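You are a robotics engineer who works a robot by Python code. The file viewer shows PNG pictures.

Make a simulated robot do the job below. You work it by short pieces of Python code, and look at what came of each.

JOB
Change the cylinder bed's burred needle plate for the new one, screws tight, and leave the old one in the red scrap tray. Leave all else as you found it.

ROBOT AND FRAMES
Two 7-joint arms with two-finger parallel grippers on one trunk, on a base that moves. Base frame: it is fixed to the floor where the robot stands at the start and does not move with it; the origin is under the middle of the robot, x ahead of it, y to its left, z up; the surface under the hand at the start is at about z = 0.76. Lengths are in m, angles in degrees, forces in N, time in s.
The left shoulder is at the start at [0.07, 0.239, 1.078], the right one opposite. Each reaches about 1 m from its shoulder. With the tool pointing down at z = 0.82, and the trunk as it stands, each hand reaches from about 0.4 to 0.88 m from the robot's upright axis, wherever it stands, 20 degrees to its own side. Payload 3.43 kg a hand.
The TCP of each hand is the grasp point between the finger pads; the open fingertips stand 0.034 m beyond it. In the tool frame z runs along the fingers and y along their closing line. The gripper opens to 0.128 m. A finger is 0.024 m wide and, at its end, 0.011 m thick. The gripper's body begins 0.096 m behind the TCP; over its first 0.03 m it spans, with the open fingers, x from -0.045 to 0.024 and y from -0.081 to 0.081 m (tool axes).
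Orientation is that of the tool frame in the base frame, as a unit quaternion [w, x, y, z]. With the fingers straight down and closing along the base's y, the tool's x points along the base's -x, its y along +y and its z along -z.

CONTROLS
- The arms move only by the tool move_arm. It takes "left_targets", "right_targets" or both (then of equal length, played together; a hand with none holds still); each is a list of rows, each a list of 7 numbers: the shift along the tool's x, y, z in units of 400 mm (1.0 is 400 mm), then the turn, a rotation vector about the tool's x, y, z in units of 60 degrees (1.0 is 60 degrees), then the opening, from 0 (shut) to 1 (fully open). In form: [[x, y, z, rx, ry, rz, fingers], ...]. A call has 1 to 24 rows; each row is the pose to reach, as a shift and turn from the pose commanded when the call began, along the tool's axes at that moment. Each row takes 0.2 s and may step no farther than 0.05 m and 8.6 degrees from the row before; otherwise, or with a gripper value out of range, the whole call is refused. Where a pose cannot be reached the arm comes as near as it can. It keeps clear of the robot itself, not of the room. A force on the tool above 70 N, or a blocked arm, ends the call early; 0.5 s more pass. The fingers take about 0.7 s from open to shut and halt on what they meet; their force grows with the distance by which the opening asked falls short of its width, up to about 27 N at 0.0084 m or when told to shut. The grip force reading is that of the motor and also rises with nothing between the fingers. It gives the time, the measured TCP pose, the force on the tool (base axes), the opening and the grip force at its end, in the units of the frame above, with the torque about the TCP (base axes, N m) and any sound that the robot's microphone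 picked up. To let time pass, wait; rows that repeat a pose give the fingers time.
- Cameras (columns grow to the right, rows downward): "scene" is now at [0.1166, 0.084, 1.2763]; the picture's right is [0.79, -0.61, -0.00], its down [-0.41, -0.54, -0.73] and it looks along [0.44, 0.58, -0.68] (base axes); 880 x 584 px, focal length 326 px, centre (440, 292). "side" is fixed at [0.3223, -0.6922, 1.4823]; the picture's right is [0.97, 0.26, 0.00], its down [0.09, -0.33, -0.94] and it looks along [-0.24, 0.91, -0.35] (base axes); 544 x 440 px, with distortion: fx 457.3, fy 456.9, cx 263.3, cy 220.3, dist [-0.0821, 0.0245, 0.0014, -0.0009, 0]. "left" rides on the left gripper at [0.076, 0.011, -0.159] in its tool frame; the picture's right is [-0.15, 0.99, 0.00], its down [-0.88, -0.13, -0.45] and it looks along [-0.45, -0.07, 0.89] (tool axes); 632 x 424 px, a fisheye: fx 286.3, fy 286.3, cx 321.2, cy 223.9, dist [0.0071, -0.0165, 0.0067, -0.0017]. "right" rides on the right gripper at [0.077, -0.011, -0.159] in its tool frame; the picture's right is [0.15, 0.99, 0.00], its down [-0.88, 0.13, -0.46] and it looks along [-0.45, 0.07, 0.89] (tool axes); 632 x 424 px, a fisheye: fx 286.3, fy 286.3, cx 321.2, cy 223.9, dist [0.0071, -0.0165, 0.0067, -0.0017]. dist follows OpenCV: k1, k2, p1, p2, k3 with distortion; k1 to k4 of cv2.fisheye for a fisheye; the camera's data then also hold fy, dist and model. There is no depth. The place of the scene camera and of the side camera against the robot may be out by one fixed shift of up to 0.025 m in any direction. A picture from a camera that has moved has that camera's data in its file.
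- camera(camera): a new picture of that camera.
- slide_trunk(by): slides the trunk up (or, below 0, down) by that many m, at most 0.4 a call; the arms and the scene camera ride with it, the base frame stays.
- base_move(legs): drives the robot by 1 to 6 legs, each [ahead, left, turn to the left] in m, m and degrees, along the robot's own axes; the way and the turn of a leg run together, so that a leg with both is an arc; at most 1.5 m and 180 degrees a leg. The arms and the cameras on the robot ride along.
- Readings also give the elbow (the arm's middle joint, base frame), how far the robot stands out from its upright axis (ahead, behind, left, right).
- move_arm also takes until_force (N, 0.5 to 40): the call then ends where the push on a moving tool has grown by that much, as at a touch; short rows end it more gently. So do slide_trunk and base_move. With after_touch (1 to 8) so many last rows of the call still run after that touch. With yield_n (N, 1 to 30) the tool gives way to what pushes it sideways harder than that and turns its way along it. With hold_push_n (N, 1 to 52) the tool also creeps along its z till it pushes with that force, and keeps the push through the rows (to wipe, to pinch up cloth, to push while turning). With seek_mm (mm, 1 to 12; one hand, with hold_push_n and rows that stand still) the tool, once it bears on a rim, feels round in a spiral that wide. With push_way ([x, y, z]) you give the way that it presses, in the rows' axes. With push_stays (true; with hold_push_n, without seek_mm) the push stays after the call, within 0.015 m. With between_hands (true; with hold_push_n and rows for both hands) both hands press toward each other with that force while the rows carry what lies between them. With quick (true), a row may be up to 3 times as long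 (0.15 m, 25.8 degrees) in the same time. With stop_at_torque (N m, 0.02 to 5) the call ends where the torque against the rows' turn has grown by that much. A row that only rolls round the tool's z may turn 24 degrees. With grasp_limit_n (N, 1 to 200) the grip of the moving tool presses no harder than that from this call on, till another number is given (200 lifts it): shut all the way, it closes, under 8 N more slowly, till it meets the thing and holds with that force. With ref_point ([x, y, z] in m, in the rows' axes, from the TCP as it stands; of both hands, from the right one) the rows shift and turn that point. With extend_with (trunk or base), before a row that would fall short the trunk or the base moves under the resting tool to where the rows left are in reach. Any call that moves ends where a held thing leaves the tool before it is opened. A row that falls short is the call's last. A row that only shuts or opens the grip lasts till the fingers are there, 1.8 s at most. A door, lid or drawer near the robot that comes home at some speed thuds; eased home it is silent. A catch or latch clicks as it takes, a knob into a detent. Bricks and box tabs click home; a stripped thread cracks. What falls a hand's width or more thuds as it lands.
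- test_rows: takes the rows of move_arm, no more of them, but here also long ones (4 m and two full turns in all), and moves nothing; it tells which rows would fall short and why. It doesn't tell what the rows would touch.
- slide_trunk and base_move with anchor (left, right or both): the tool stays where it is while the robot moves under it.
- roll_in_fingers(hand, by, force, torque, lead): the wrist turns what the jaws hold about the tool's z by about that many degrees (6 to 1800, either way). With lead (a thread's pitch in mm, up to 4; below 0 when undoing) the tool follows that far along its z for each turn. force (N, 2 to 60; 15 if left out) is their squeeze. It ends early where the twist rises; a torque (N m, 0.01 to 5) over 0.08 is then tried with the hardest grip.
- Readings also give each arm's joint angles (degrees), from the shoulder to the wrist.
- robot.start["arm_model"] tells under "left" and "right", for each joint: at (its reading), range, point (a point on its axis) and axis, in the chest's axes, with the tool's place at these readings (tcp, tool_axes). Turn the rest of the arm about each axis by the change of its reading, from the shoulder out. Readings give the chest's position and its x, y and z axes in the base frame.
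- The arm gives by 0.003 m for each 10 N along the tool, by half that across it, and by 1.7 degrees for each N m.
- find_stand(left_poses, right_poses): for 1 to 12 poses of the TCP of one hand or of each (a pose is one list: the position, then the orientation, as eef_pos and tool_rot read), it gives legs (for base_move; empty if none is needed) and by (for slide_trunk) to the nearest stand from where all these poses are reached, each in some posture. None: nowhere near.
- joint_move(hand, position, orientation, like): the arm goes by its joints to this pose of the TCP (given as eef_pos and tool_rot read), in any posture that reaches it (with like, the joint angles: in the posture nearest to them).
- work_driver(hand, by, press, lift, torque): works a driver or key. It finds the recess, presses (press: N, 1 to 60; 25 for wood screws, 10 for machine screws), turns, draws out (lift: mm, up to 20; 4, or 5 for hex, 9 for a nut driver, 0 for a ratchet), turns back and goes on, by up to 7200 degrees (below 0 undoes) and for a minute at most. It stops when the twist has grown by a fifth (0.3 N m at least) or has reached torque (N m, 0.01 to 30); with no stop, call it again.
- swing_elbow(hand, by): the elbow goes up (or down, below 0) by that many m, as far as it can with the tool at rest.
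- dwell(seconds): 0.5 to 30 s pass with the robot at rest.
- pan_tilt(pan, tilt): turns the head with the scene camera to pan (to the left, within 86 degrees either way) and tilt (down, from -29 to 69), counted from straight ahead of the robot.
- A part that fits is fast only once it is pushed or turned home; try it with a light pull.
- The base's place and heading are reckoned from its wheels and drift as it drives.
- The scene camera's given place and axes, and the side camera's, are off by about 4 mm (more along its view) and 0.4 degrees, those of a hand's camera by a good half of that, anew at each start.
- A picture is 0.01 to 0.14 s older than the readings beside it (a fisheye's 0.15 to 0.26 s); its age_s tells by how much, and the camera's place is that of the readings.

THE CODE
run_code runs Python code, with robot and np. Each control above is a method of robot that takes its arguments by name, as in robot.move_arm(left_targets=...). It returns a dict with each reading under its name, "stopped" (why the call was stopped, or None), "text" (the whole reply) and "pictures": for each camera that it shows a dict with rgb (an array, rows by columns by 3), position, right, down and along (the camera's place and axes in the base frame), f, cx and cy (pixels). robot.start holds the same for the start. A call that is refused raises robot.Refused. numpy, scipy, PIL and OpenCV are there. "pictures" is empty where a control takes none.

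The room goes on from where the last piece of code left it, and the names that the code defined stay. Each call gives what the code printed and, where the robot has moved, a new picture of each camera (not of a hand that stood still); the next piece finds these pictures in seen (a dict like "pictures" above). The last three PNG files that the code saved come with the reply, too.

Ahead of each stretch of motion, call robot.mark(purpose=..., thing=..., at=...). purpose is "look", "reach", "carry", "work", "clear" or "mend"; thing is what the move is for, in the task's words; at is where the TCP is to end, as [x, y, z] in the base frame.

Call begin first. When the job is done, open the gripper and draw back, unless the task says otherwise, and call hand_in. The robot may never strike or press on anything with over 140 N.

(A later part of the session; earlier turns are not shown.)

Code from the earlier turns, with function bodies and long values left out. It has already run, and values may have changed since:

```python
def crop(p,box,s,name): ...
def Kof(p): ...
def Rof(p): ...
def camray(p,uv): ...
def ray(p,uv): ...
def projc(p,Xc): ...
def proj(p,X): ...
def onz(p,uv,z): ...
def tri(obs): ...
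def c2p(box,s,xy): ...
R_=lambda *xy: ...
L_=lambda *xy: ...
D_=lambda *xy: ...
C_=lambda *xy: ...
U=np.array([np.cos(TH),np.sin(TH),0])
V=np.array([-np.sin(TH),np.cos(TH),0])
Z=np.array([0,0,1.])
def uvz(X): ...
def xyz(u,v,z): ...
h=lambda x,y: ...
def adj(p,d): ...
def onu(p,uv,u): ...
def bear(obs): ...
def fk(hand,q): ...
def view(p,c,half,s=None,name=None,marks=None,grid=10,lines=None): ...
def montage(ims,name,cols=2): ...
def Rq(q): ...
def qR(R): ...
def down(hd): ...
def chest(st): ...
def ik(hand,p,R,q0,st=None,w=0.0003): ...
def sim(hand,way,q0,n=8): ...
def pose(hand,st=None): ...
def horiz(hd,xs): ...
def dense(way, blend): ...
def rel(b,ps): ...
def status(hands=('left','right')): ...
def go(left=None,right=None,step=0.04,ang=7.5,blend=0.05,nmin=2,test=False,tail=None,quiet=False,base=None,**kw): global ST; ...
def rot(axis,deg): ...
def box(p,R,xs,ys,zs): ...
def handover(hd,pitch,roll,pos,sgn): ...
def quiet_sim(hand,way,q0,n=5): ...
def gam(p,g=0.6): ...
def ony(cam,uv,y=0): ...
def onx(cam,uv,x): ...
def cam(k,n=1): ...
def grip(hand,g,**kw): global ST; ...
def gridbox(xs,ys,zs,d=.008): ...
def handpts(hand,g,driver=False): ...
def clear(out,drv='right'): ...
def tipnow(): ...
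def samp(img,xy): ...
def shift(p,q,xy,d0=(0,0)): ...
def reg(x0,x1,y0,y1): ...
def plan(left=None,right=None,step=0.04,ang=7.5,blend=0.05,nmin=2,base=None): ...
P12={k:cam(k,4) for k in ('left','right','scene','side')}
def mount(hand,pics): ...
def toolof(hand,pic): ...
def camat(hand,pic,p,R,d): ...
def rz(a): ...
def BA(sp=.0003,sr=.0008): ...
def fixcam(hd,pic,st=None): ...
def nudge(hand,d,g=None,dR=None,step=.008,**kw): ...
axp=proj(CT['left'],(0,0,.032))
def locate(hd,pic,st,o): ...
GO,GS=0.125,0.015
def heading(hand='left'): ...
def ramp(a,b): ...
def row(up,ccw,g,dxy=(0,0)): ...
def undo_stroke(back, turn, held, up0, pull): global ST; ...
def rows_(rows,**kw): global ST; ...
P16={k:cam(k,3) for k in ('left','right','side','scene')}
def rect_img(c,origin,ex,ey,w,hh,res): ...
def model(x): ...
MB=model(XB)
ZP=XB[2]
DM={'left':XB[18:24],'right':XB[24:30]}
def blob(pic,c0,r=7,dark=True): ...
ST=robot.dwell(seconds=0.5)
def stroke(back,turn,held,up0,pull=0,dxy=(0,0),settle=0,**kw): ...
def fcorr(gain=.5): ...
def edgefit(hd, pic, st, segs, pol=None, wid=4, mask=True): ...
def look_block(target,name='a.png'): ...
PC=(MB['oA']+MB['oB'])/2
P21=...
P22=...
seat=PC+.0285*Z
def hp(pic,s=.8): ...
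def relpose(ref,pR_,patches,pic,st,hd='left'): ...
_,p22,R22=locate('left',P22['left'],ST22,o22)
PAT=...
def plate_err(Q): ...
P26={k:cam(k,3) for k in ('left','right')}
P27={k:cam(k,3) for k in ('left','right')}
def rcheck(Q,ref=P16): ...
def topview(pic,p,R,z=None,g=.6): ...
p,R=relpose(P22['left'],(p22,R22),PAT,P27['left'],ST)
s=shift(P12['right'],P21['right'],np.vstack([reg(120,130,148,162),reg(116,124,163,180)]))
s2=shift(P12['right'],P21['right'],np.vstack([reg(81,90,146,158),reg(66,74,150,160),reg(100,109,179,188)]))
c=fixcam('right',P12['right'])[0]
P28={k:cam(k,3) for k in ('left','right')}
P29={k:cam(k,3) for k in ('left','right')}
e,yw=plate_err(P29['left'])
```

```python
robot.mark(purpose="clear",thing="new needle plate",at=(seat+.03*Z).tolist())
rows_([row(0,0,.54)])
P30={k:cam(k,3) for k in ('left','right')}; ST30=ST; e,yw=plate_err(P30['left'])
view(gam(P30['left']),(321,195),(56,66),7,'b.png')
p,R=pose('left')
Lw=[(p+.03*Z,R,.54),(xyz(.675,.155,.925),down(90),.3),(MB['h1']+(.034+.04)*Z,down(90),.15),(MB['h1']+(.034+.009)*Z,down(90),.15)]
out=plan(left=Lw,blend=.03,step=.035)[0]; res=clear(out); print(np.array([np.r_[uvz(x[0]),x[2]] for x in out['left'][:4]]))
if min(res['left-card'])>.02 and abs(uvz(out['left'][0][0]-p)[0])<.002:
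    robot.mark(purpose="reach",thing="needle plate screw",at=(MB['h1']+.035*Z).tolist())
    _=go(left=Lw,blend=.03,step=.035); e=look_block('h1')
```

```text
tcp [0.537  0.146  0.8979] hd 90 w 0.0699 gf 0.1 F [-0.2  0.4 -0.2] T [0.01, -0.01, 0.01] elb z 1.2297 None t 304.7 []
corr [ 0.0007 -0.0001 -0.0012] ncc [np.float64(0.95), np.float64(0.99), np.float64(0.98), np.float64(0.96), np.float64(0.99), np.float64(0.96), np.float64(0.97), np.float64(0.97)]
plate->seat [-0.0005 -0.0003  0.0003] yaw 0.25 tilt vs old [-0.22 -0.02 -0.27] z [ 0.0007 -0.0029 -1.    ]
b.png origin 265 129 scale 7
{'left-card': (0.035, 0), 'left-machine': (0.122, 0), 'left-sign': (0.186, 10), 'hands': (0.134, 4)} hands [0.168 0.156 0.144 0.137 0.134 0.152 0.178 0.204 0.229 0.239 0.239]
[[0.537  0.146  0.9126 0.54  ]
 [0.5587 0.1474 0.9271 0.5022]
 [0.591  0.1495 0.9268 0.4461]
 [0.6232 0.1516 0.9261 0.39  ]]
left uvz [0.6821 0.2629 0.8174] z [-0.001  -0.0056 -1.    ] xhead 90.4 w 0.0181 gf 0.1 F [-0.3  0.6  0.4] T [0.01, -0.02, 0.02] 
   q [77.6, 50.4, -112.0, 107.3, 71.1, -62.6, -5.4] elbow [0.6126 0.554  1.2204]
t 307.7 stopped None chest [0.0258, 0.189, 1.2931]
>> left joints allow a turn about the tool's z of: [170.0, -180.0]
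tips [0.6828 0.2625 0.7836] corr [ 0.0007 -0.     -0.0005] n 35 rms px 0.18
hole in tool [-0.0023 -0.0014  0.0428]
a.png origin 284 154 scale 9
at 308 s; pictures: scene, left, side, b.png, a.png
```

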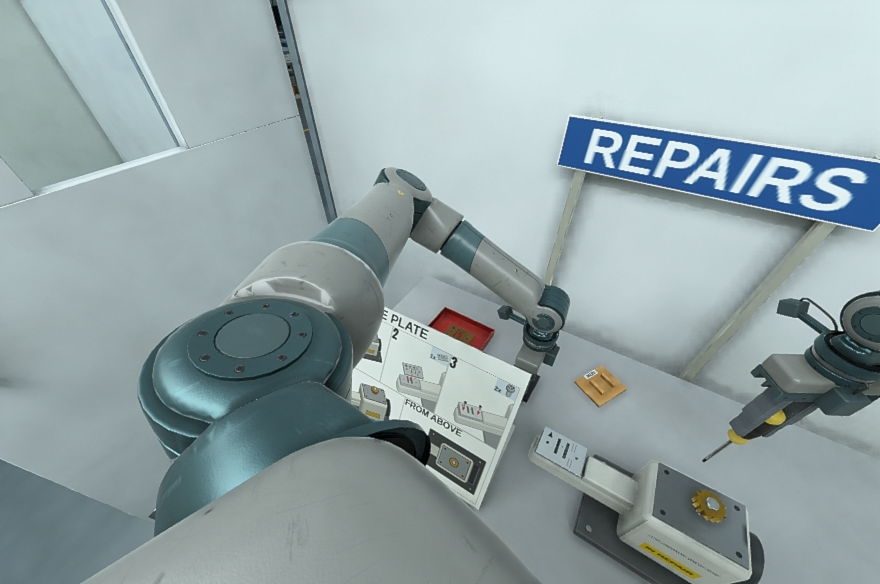

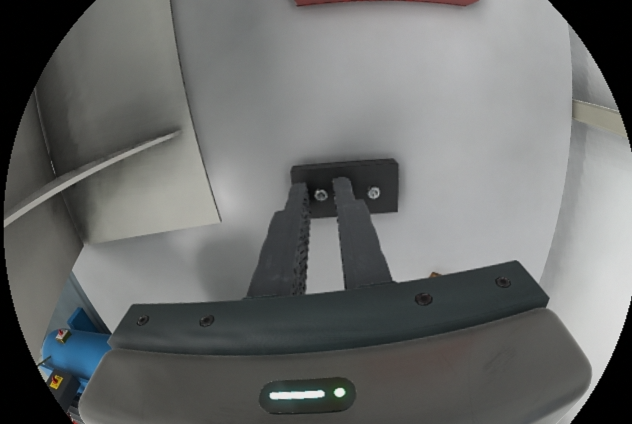

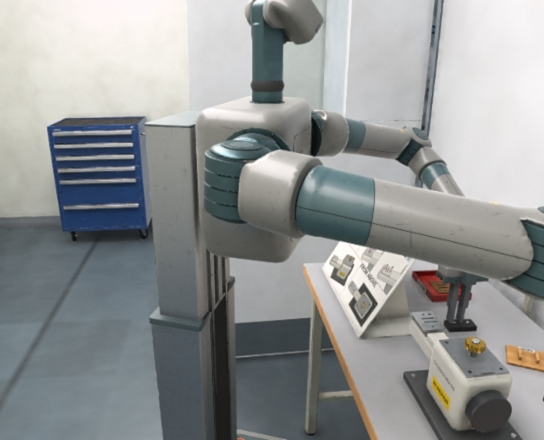

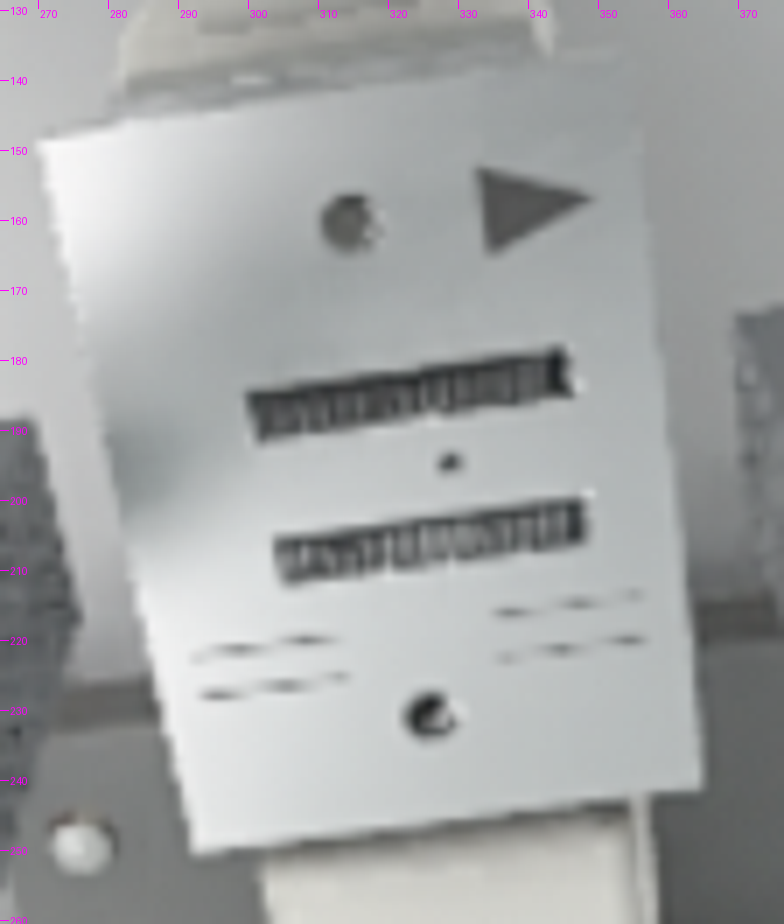

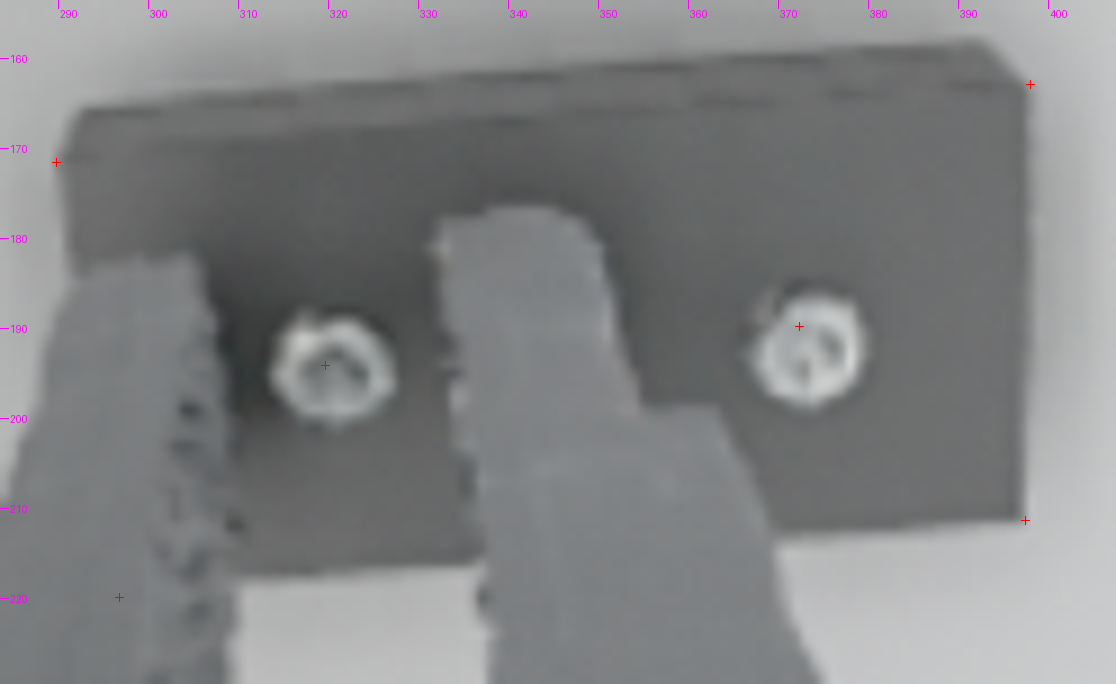

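```python
QR=cam('right',3); rcheck(P30['right']); rcheck(QR); view(gam(QR,.9),(96,152),(38,42),10,'b.png')
rows_([row(-z_,0,GO,(-.0015,-.0007)) for z_ in (.002,.0045,.0062,.007,.0077,.0084,.0091,.0098)],until_force=2)
e=look_block('h1')
```

```text
bed shift [0.0292 0.0234] hole [ 0.3689 -0.4123] -> mm [ 0.8759 -0.3666  0.    ]
bed shift [0.0652 0.2508] hole [ 0.401  -0.5531] -> mm [ 1.0814 -0.3465  0.    ]
b.png origin 58 110 scale 10
tcp [0.6824 0.26   0.8101] hd 90 w 0.0153 gf 0.7 F [-0.4  0.   0.7] T [0.0, 0.07, -0.04] elb z 1.2147 stopped in row 8 (left hand): the force on the tool changed by as much as was asked; the commanded pose now lies on the row's line, as far along as the tool got t 309.7 ["stopped in row 8 (left hand): the force on the tool changed by as much as was asked; the commanded pose now lies on the row's line, as far along as the tool got"]
tips [0.6822 0.2608 0.7753] corr [ 0.0004  0.0003 -0.0008] n 34 rms px 0.17
hole in tool [-0.0006 -0.0008  0.0345]
a.png origin 286 156 scale 9
at 310 s; pictures: scene, left, side, b.png, a.png
```

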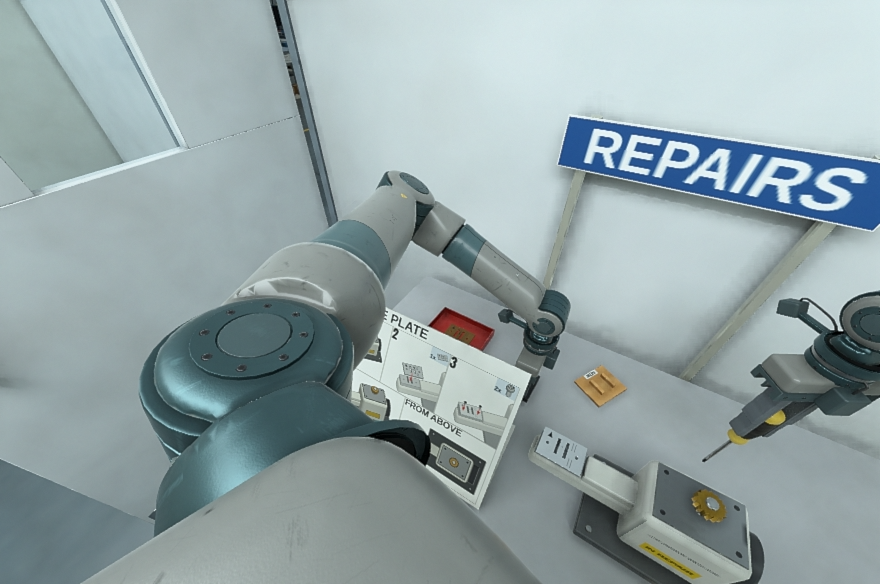

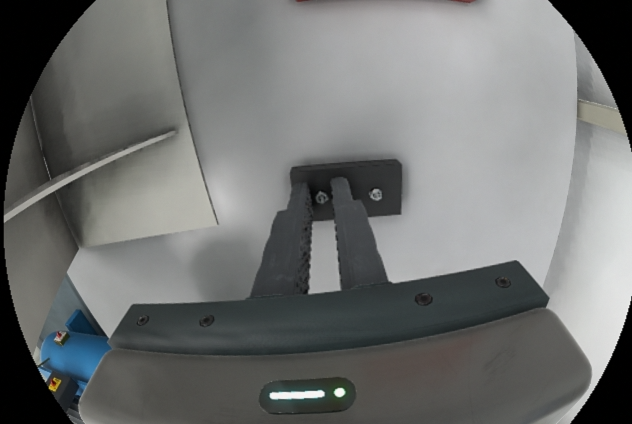

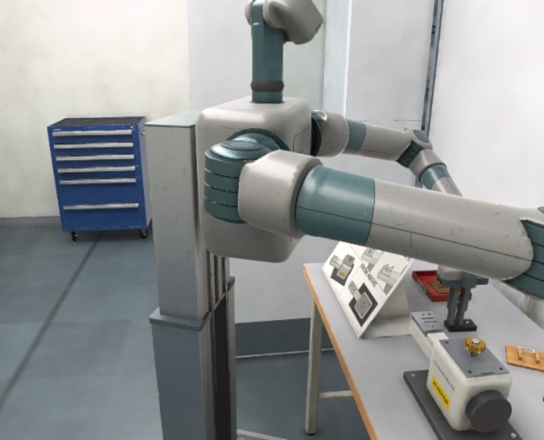

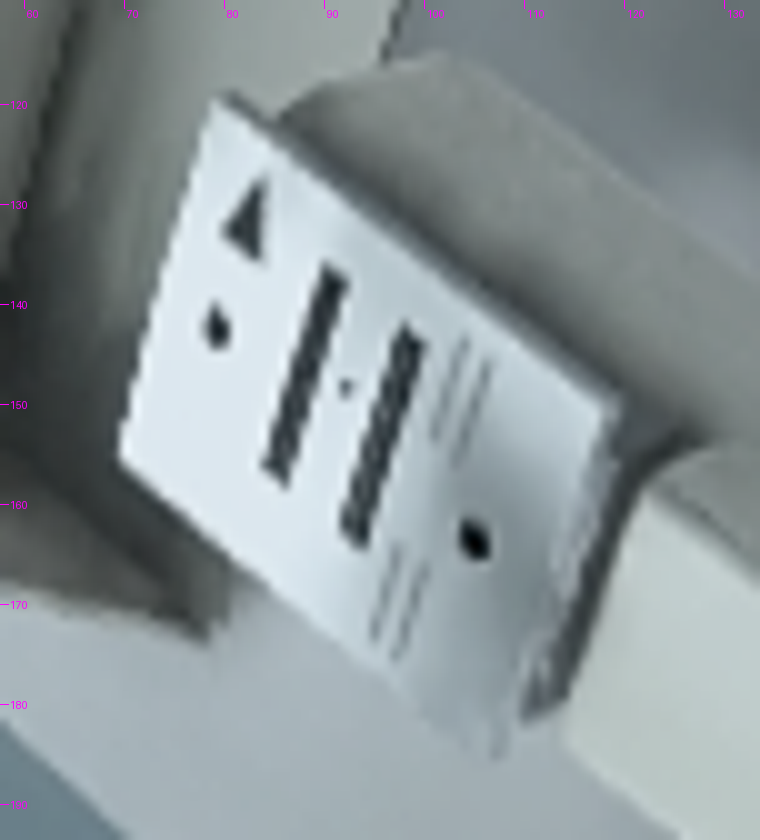

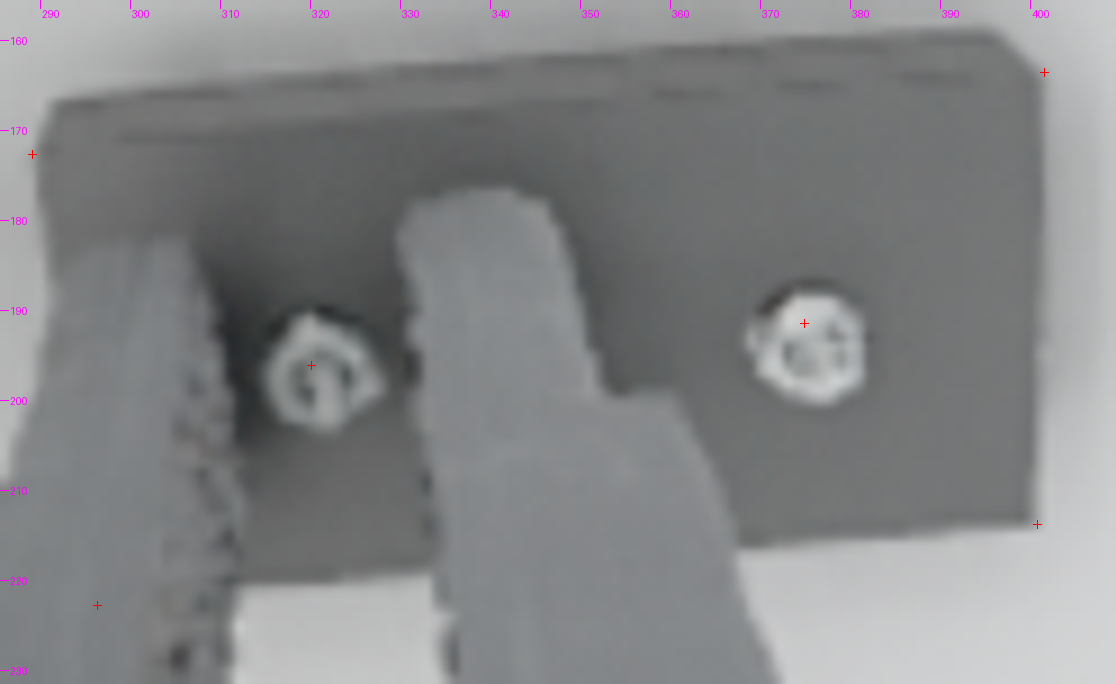

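```python
p30,R30=relpose(P22['left'],(p22,R22),PAT,P30['left'],ST30); c30=camat('left',P30['left'],p30,R30,DM['left'])
MB['pA'],MB['pB']=onz(c30,[(314.5,160.3),(325.9,230.7)],ZP); print(uvz(MB['pA']),uvz(MB['pB']))
PAT2=[((281,348,113,131),.842),((329,352,148,168),ZP),((335,372,40,76),.762),((176,215,85,108),.762),((486,568,128,218),.767),((140,168,182,218),.3),((306,323,152,168),ZP),((266,285,142,165),ZP)]
rows_([row(.0004,0,GO),row(.0004,0,GS)])
robot.mark(purpose="carry",thing="needle plate screw",at=(MB['pB']+.038*Z).tolist())
rows_([row(z_,0,GS) for z_ in (.002,.005,.009,.014)],until_force=5)
if not ST['stopped'] and ST['left_width']>.006:
    p,R=pose('left')
    Lw=[(p+.03*Z-.01*V,R,GS),(xyz(.665,.14,.93),down(90),GS),(MB['pB']+.064*Z+.012*U,down(90),GS),(MB['pB']+(.034+.014)*Z,down(90),GS)]
    res=clear(plan(left=Lw,blend=.03,step=.035)[0])
    if min(res['left-card'])>.02:
        _=go(left=Lw,blend=.03,step=.035)
        P31={k:cam(k,4) for k in ('left','right','side')}; c=fixcam('left',P31['left'],ST)[0]
        view(gam(P31['left'],.8),(316,160),(55,60),8,'a.png',marks=proj(c,[MB['pA'],MB['pB']]))
        montage([view(gam(P31['right'],.8),(98,163),(20,20),14),view(gam(P31['side'],.8),(432,320),(16,16),16)],'b.png',2)
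```

```text
corr [ 0.0007 -0.0001 -0.0012] ncc [np.float64(0.95), np.float64(0.99), np.float64(0.98), np.float64(0.96), np.float64(0.99), np.float64(0.96), np.float64(0.97), np.float64(0.97)]
[0.5378 0.1735 0.8684] [0.538  0.1197 0.8684]
tcp [0.6829 0.2599 0.8101] hd 90 w 0.0079 gf 27.2 F [-0.2  0.7  0.8] T [0.01, -0.03, 0.01] elb z 1.2147 None t 310.4 []
tcp [0.6816 0.2595 0.8233] hd 90 w 0.0079 gf 27.0 F [-0.5  0.1  0.1] T [-0.01, 0.02, -0.03] elb z 1.2197 None t 311.7 []
{'left-card': (0.043, 9), 'left-machine': (0.096, 9), 'left-sign': (0.187, 0), 'hands': (0.119, 5)} hands [0.235 0.217 0.189 0.161 0.134 0.119 0.121 0.13  0.14  0.146]
left uvz [0.5358 0.1193 0.9182] z [ 0.0028 -0.0005 -1.    ] xhead 90.0 w 0.0079 gf 27.1 F [ 0.6 -0.3  0.5] T [0.0, -0.03, -0.02] 
   q [82.8, 32.5, -106.9, 126.9, 71.8, -77.5, 28.4] elbow [0.6582 0.4211 1.2384]
t 314.3 stopped None chest [0.0245, 0.1882, 1.2945]
>> left joints allow a turn about the tool's z of: [210.0, -150.0]
a.png origin 261 100 scale 8
at 314 s; pictures: scene, left, side, a.png, b.png
```

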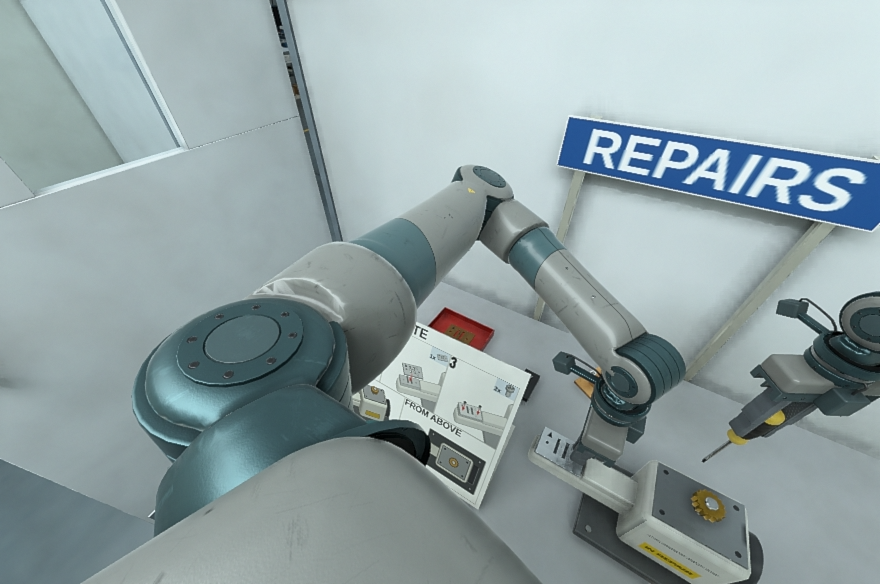

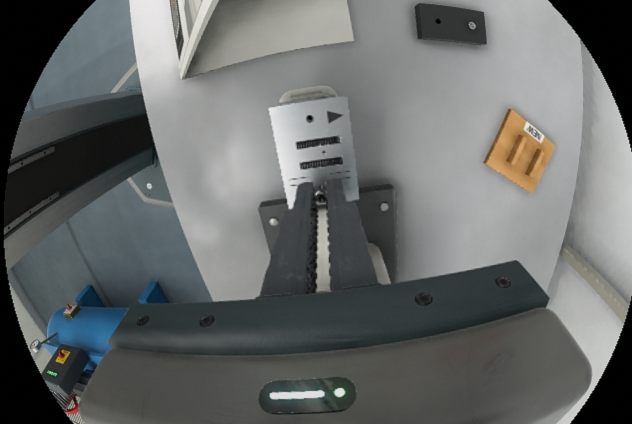

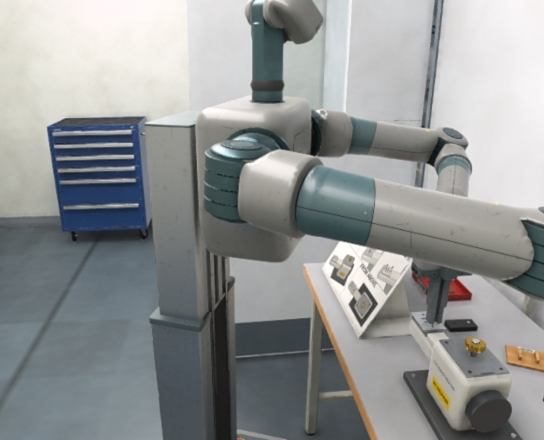

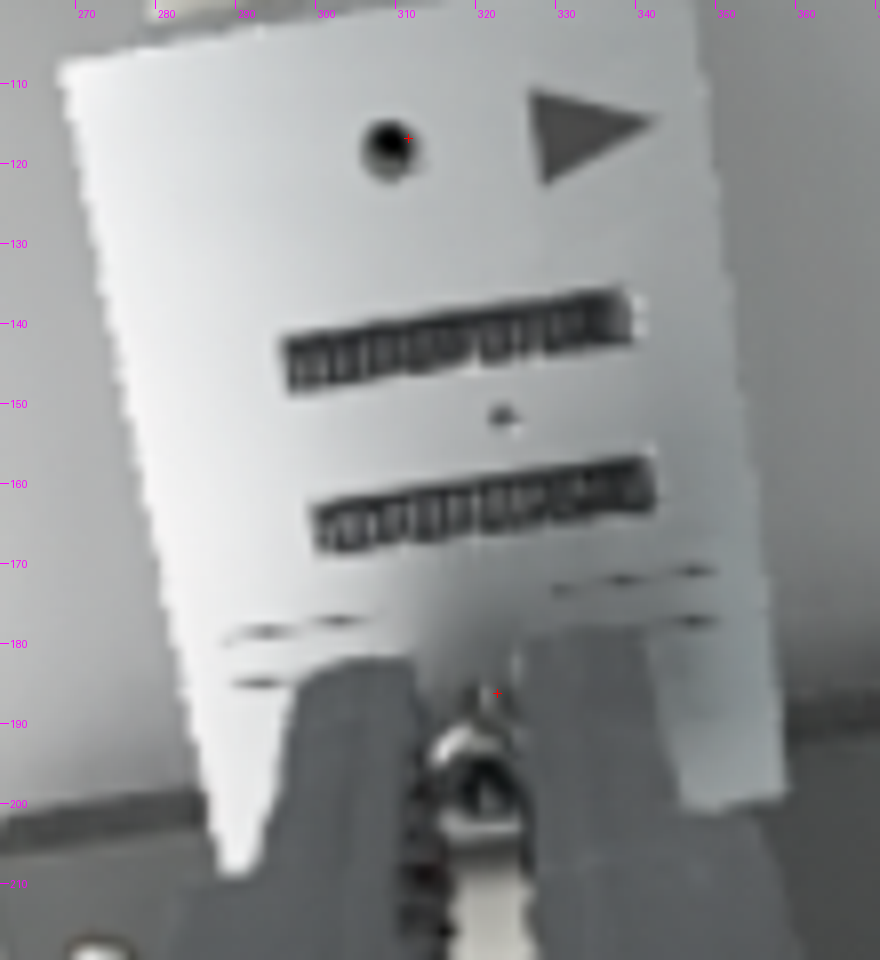

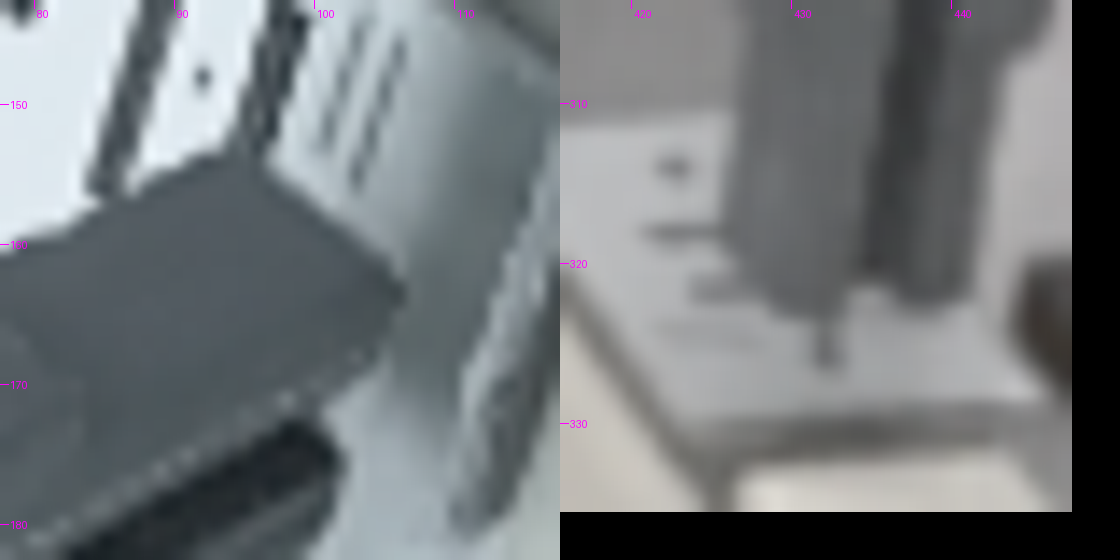

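```python
PATB=[((329,352,148,168),ZP),((297,349,175,194),ZP),((301,351,197,213),ZP),((335,372,40,76),.762),((176,215,85,108),.762),((486,568,128,218),.767),((140,168,182,218),.3),((266,285,142,165),ZP),((278,288,190,212),ZP)]
def look_plate(target,pat,name='a.png',n=3):
    Q=cam('left',n); p,R=relpose(P30['left'],(p30,R30),pat,Q,ST); e=R.T@(MB[target]-p); c=camat('left',Q,p,R,DM['left'])
    print('hole in tool',e,'tips',uvz(p+.034*R[:,2]),'z',uvz(R[:,2]))
    circ=lambda X,r:proj(c,[X+r*(np.cos(t)*U+np.sin(t)*V) for t in np.linspace(0,6.3,20)])
    montage([view(gam(Q,.7),(321,193),14,20),view(gam(Q,.7),(321,193),14,20,lines=[circ(MB[target],.003)]),view(gam(Q,.8),proj(c,PC),(50,56),5,lines=[circ(MB['pA'],.003),circ(MB['pB'],.003)])],name,3); return e
e=look_plate('pB',PATB,n=6)
```

```text
corr [ 0.0015  0.0004 -0.0024] ncc [np.float64(0.99), np.float64(0.95), np.float64(0.95), np.float64(0.97), np.float64(0.87), np.float64(0.96), np.float64(0.7), np.float64(0.89), np.float64(-0.4)]
hole in tool [ 0.0005 -0.0003  0.0476] tips [0.5382 0.1192 0.882 ] z [ 0.007   0.0003 -1.    ]
at 314 s; pictures: a.png
```

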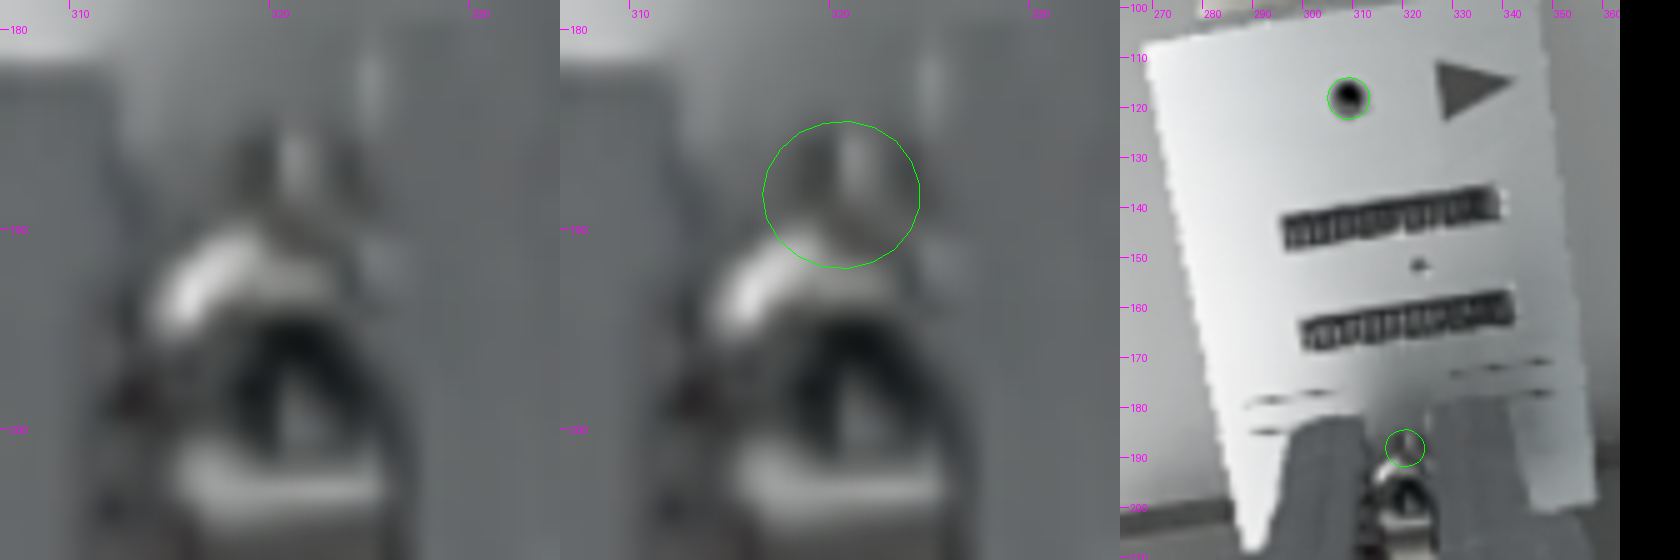

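```python
PATB=PATB[:-1]
rows_([row(-.0009*i,0,GS,(.0007,-.0003)) for i in range(0,14)],until_force=2.5); e=look_plate('pB',PATB)
```

```text
tcp [0.5355 0.1202 0.9086] hd 90 w 0.0079 gf 27.0 F [-0.3 -0.6  1.5] T [0.01, -0.04, -0.01] elb z 1.2358 stopped in row 12 (left hand): the force on the tool changed by as much as was asked; the commanded pose now lies on the row's line, as far along as the tool got t 317.2 ["stopped in row 12 (left hand): the force on the tool changed by as much as was asked; the commanded pose now lies on the row's line, as far along as the tool got"]
corr [ 0.0004  0.0006 -0.0011] ncc [np.float64(1.0), np.float64(0.94), np.float64(0.96), np.float64(0.97), np.float64(0.8), np.float64(0.97), np.float64(0.65), np.float64(0.91)]
hole in tool [-0.0008  0.0006  0.04  ] tips [0.5374 0.1205 0.8744] z [ 0.0061 -0.0009 -1.    ]
at 317 s; pictures: scene, left, side, a.png
```

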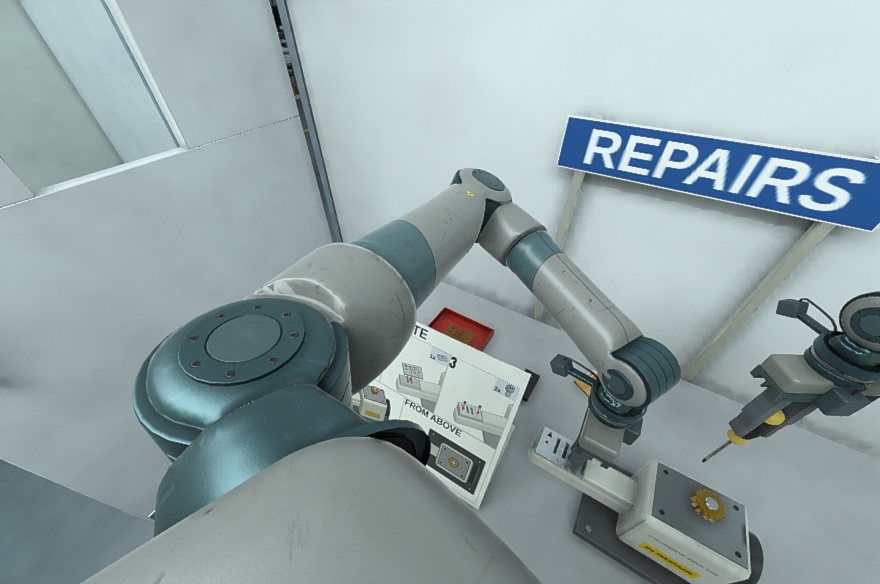

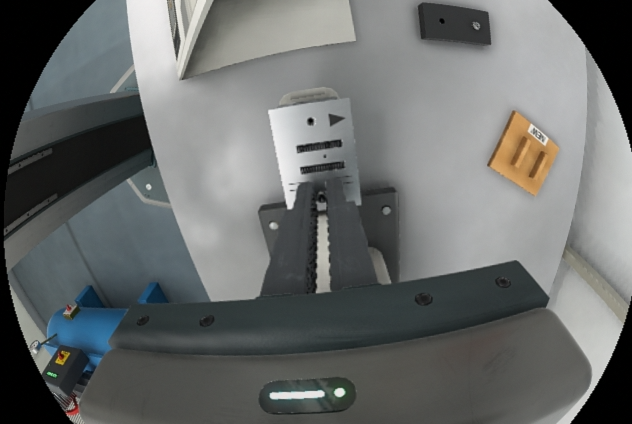

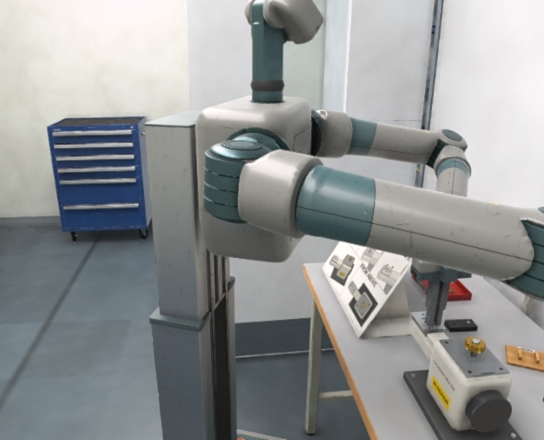

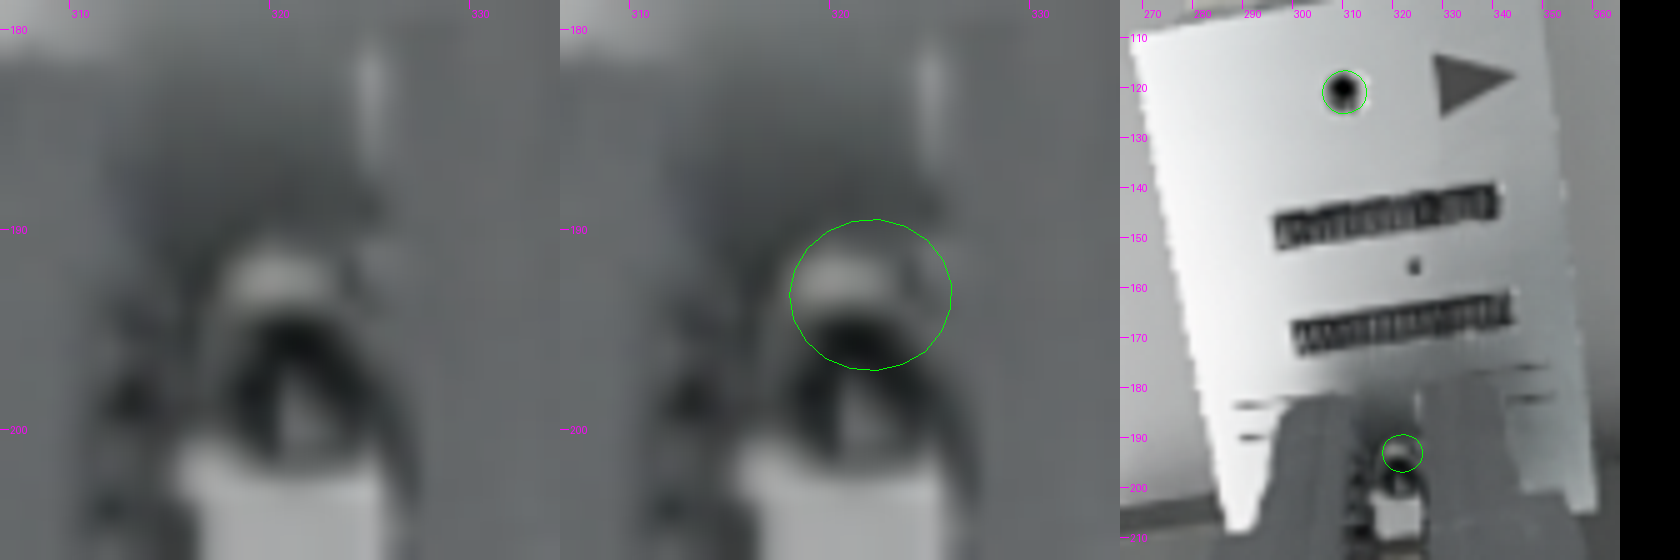

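```python
robot.mark(purpose="work",thing="needle plate screw",at=(MB['pB']+.0355*Z).tolist())
rows_([row(0,a_,GS) for a_ in ramp(0,70)+ramp(70,-95)],hold_push_n=3)
Q=cam('left',2); print(toolof('left',Q)[0][2]); view(gam(Q,.8),(321,196),70,6,'a.png',marks=axp); IB=165
```

```text
tcp [0.538  0.1183 0.9071] hd 355 w 0.0079 gf 27.2 F [ 1.1 -3.1  4.7] T [-0.04, -0.07, -0.01] elb z 1.2612 None t 320.8 []
0.9076962048723894
a.png origin 251 126 scale 6
at 321 s; pictures: scene, left, side, a.png
```

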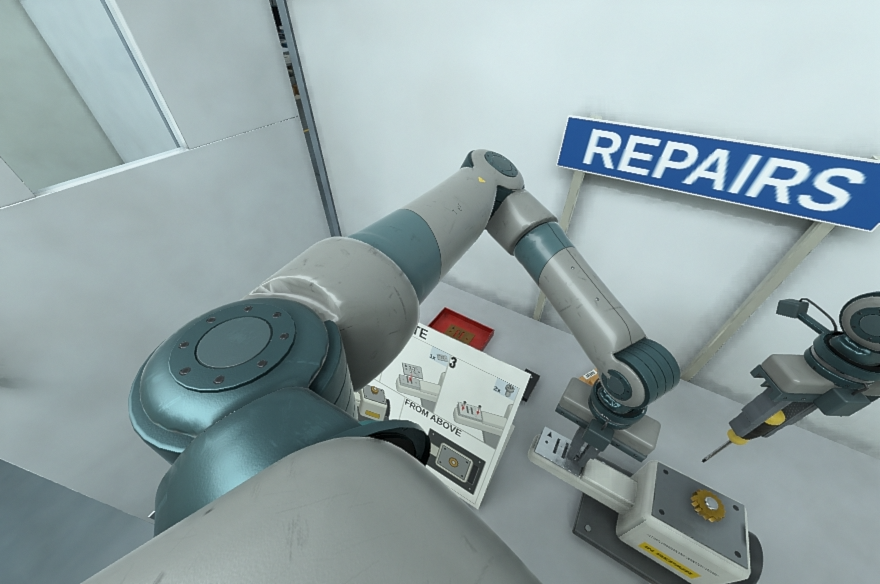

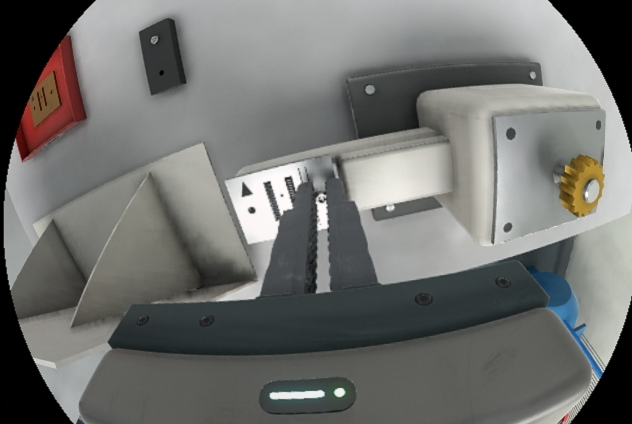

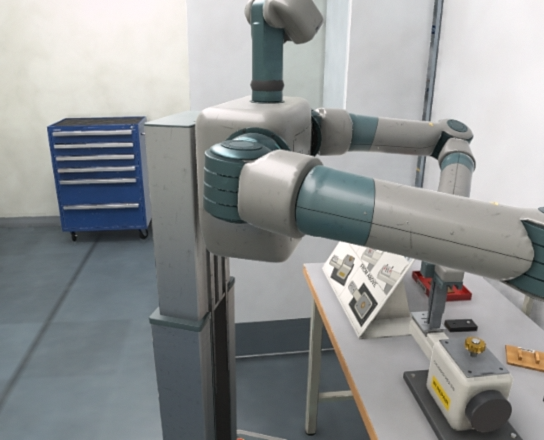

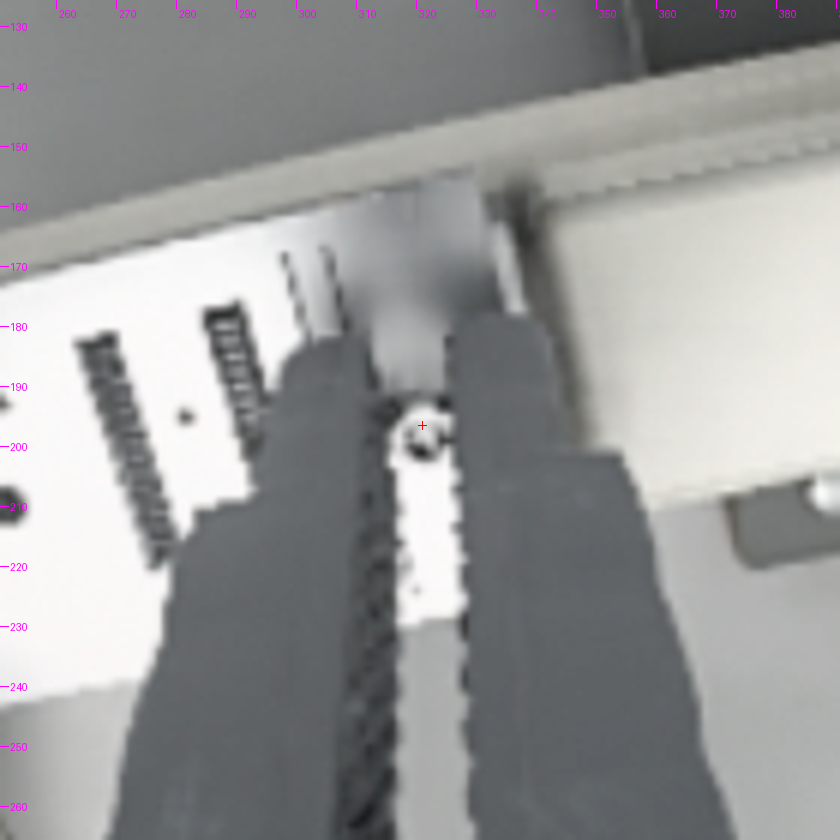

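```python
def in_stroke(back,turn,up0,push=0,pull=0,dxy=(0,0),**kw):
    r_=lambda u,a,g: row(u,a,g,dxy)
    rows=[r_(up0,0,GS),r_(up0,0,GO)] if abs(up0)>.001 else [row(0,0,GO),r_(up0,0,GO)]
    rows+=[r_(up0,a,GO) for a in ramp(0,back)]+[r_(up0,back,GS)]
    if push: rows+=[r_(up0-push,back,GS)]
    rows+=[r_(up0-push,a,GS) for a in ramp(back,back-turn)]
    if pull: rows+=[r_(up0+pull,back-turn,GS)]*4
    rows_(rows,**kw)
in_stroke(164,164,.0007,push=.0013,pull=.002,dxy=fcorr(.7)); IB+=164
Q=cam('left',2); print(toolof('left',Q)[0][2]); view(gam(Q,.9),(321,196),30,12,'a.png',marks=axp)
```

```text
tcp [0.5382 0.119  0.9049] hd 354 w 0.0079 gf 27.2 F [-0.1 -5.8 -7.6] T [-0.2, -0.11, 0.01] elb z 1.2612 None t 327.2 []
0.9047209054434731
a.png origin 291 166 scale 12
at 327 s; pictures: scene, side, a.png
```

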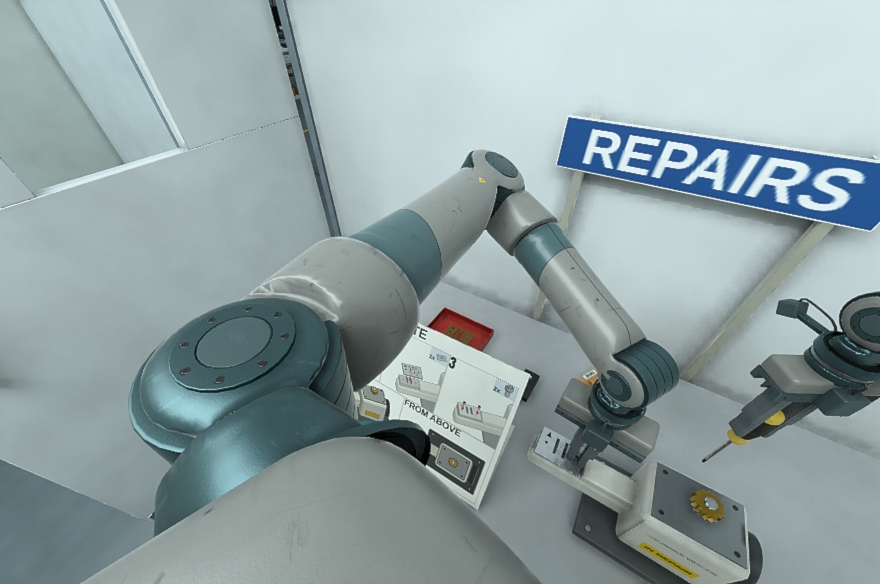

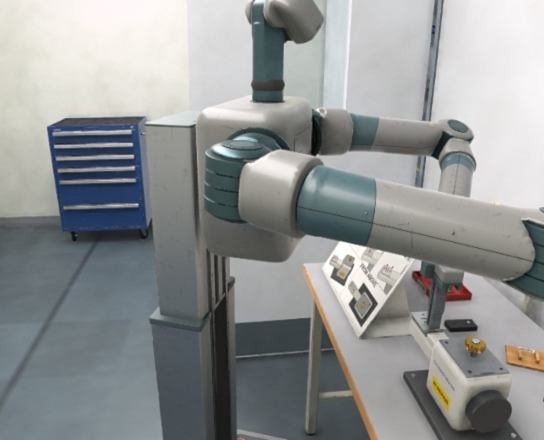

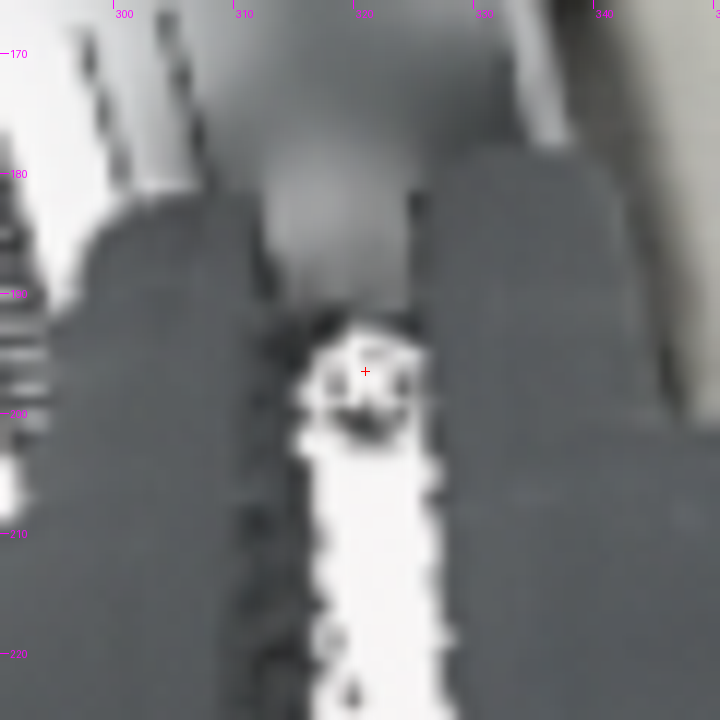

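```python
ups=[-.0022,-.0003,-.0003,-.0002,-.0002,-.0001,0]
for u_ in ups:
    in_stroke(164,164,u_,dxy=fcorr(.7)); IB+=164
    if ST['stopped'] or ST['left_width']<.006 or ST['left_elbow'][2]<1.17 or np.linalg.norm(ST['left_force'])>14 or abs(ST['left_wrist_torque'][2])>.12: print('halt'); break
print(IB); Q=cam('left',2); view(gam(Q,1),(321,196),30,12,'a.png',marks=axp)
```

```text
tcp [0.5381 0.119  0.9053] hd 355 w 0.0079 gf 26.5 F [ 0.8 -1.7 -0.3] T [-0.06, -0.06, 0.0] elb z 1.264 None t 332.2 []
tcp [0.5377 0.1191 0.9053] hd 355 w 0.0079 gf 26.7 F [-2.  -2.5 -0.1] T [-0.08, 0.01, 0.01] elb z 1.2638 None t 337.1 []
tcp [0.5374 0.1186 0.9047] hd 355 w 0.0079 gf 26.7 F [ 0.1 -1.5 -0.5] T [-0.01, -0.05, 0.03] elb z 1.2616 None t 342.1 []
tcp [0.5373 0.1184 0.9052] hd 355 w 0.0079 gf 27.1 F [ 1.4 -0.6  1. ] T [0.0, -0.09, -0.01] elb z 1.2604 None t 347.0 []
tcp [0.5376 0.1184 0.905 ] hd 355 w 0.008 gf 27.0 F [-2.1 -2.6  0. ] T [-0.14, 0.01, 0.01] elb z 1.2658 None t 351.7 []
tcp [0.5369 0.1185 0.9049] hd 355 w 0.008 gf 27.3 F [0.4 1.2 0.1] T [-0.02, -0.01, 0.0] elb z 1.2601 None t 356.5 []
tcp [0.5376 0.1188 0.9045] hd 355 w 0.0076 gf 26.4 F [ 1.6 -0.6  0.7] T [-0.05, -0.04, 0.02] elb z 1.2629 None t 361.4 []
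1477
a.png origin 291 166 scale 12
at 361 s; pictures: scene, side, a.png
```

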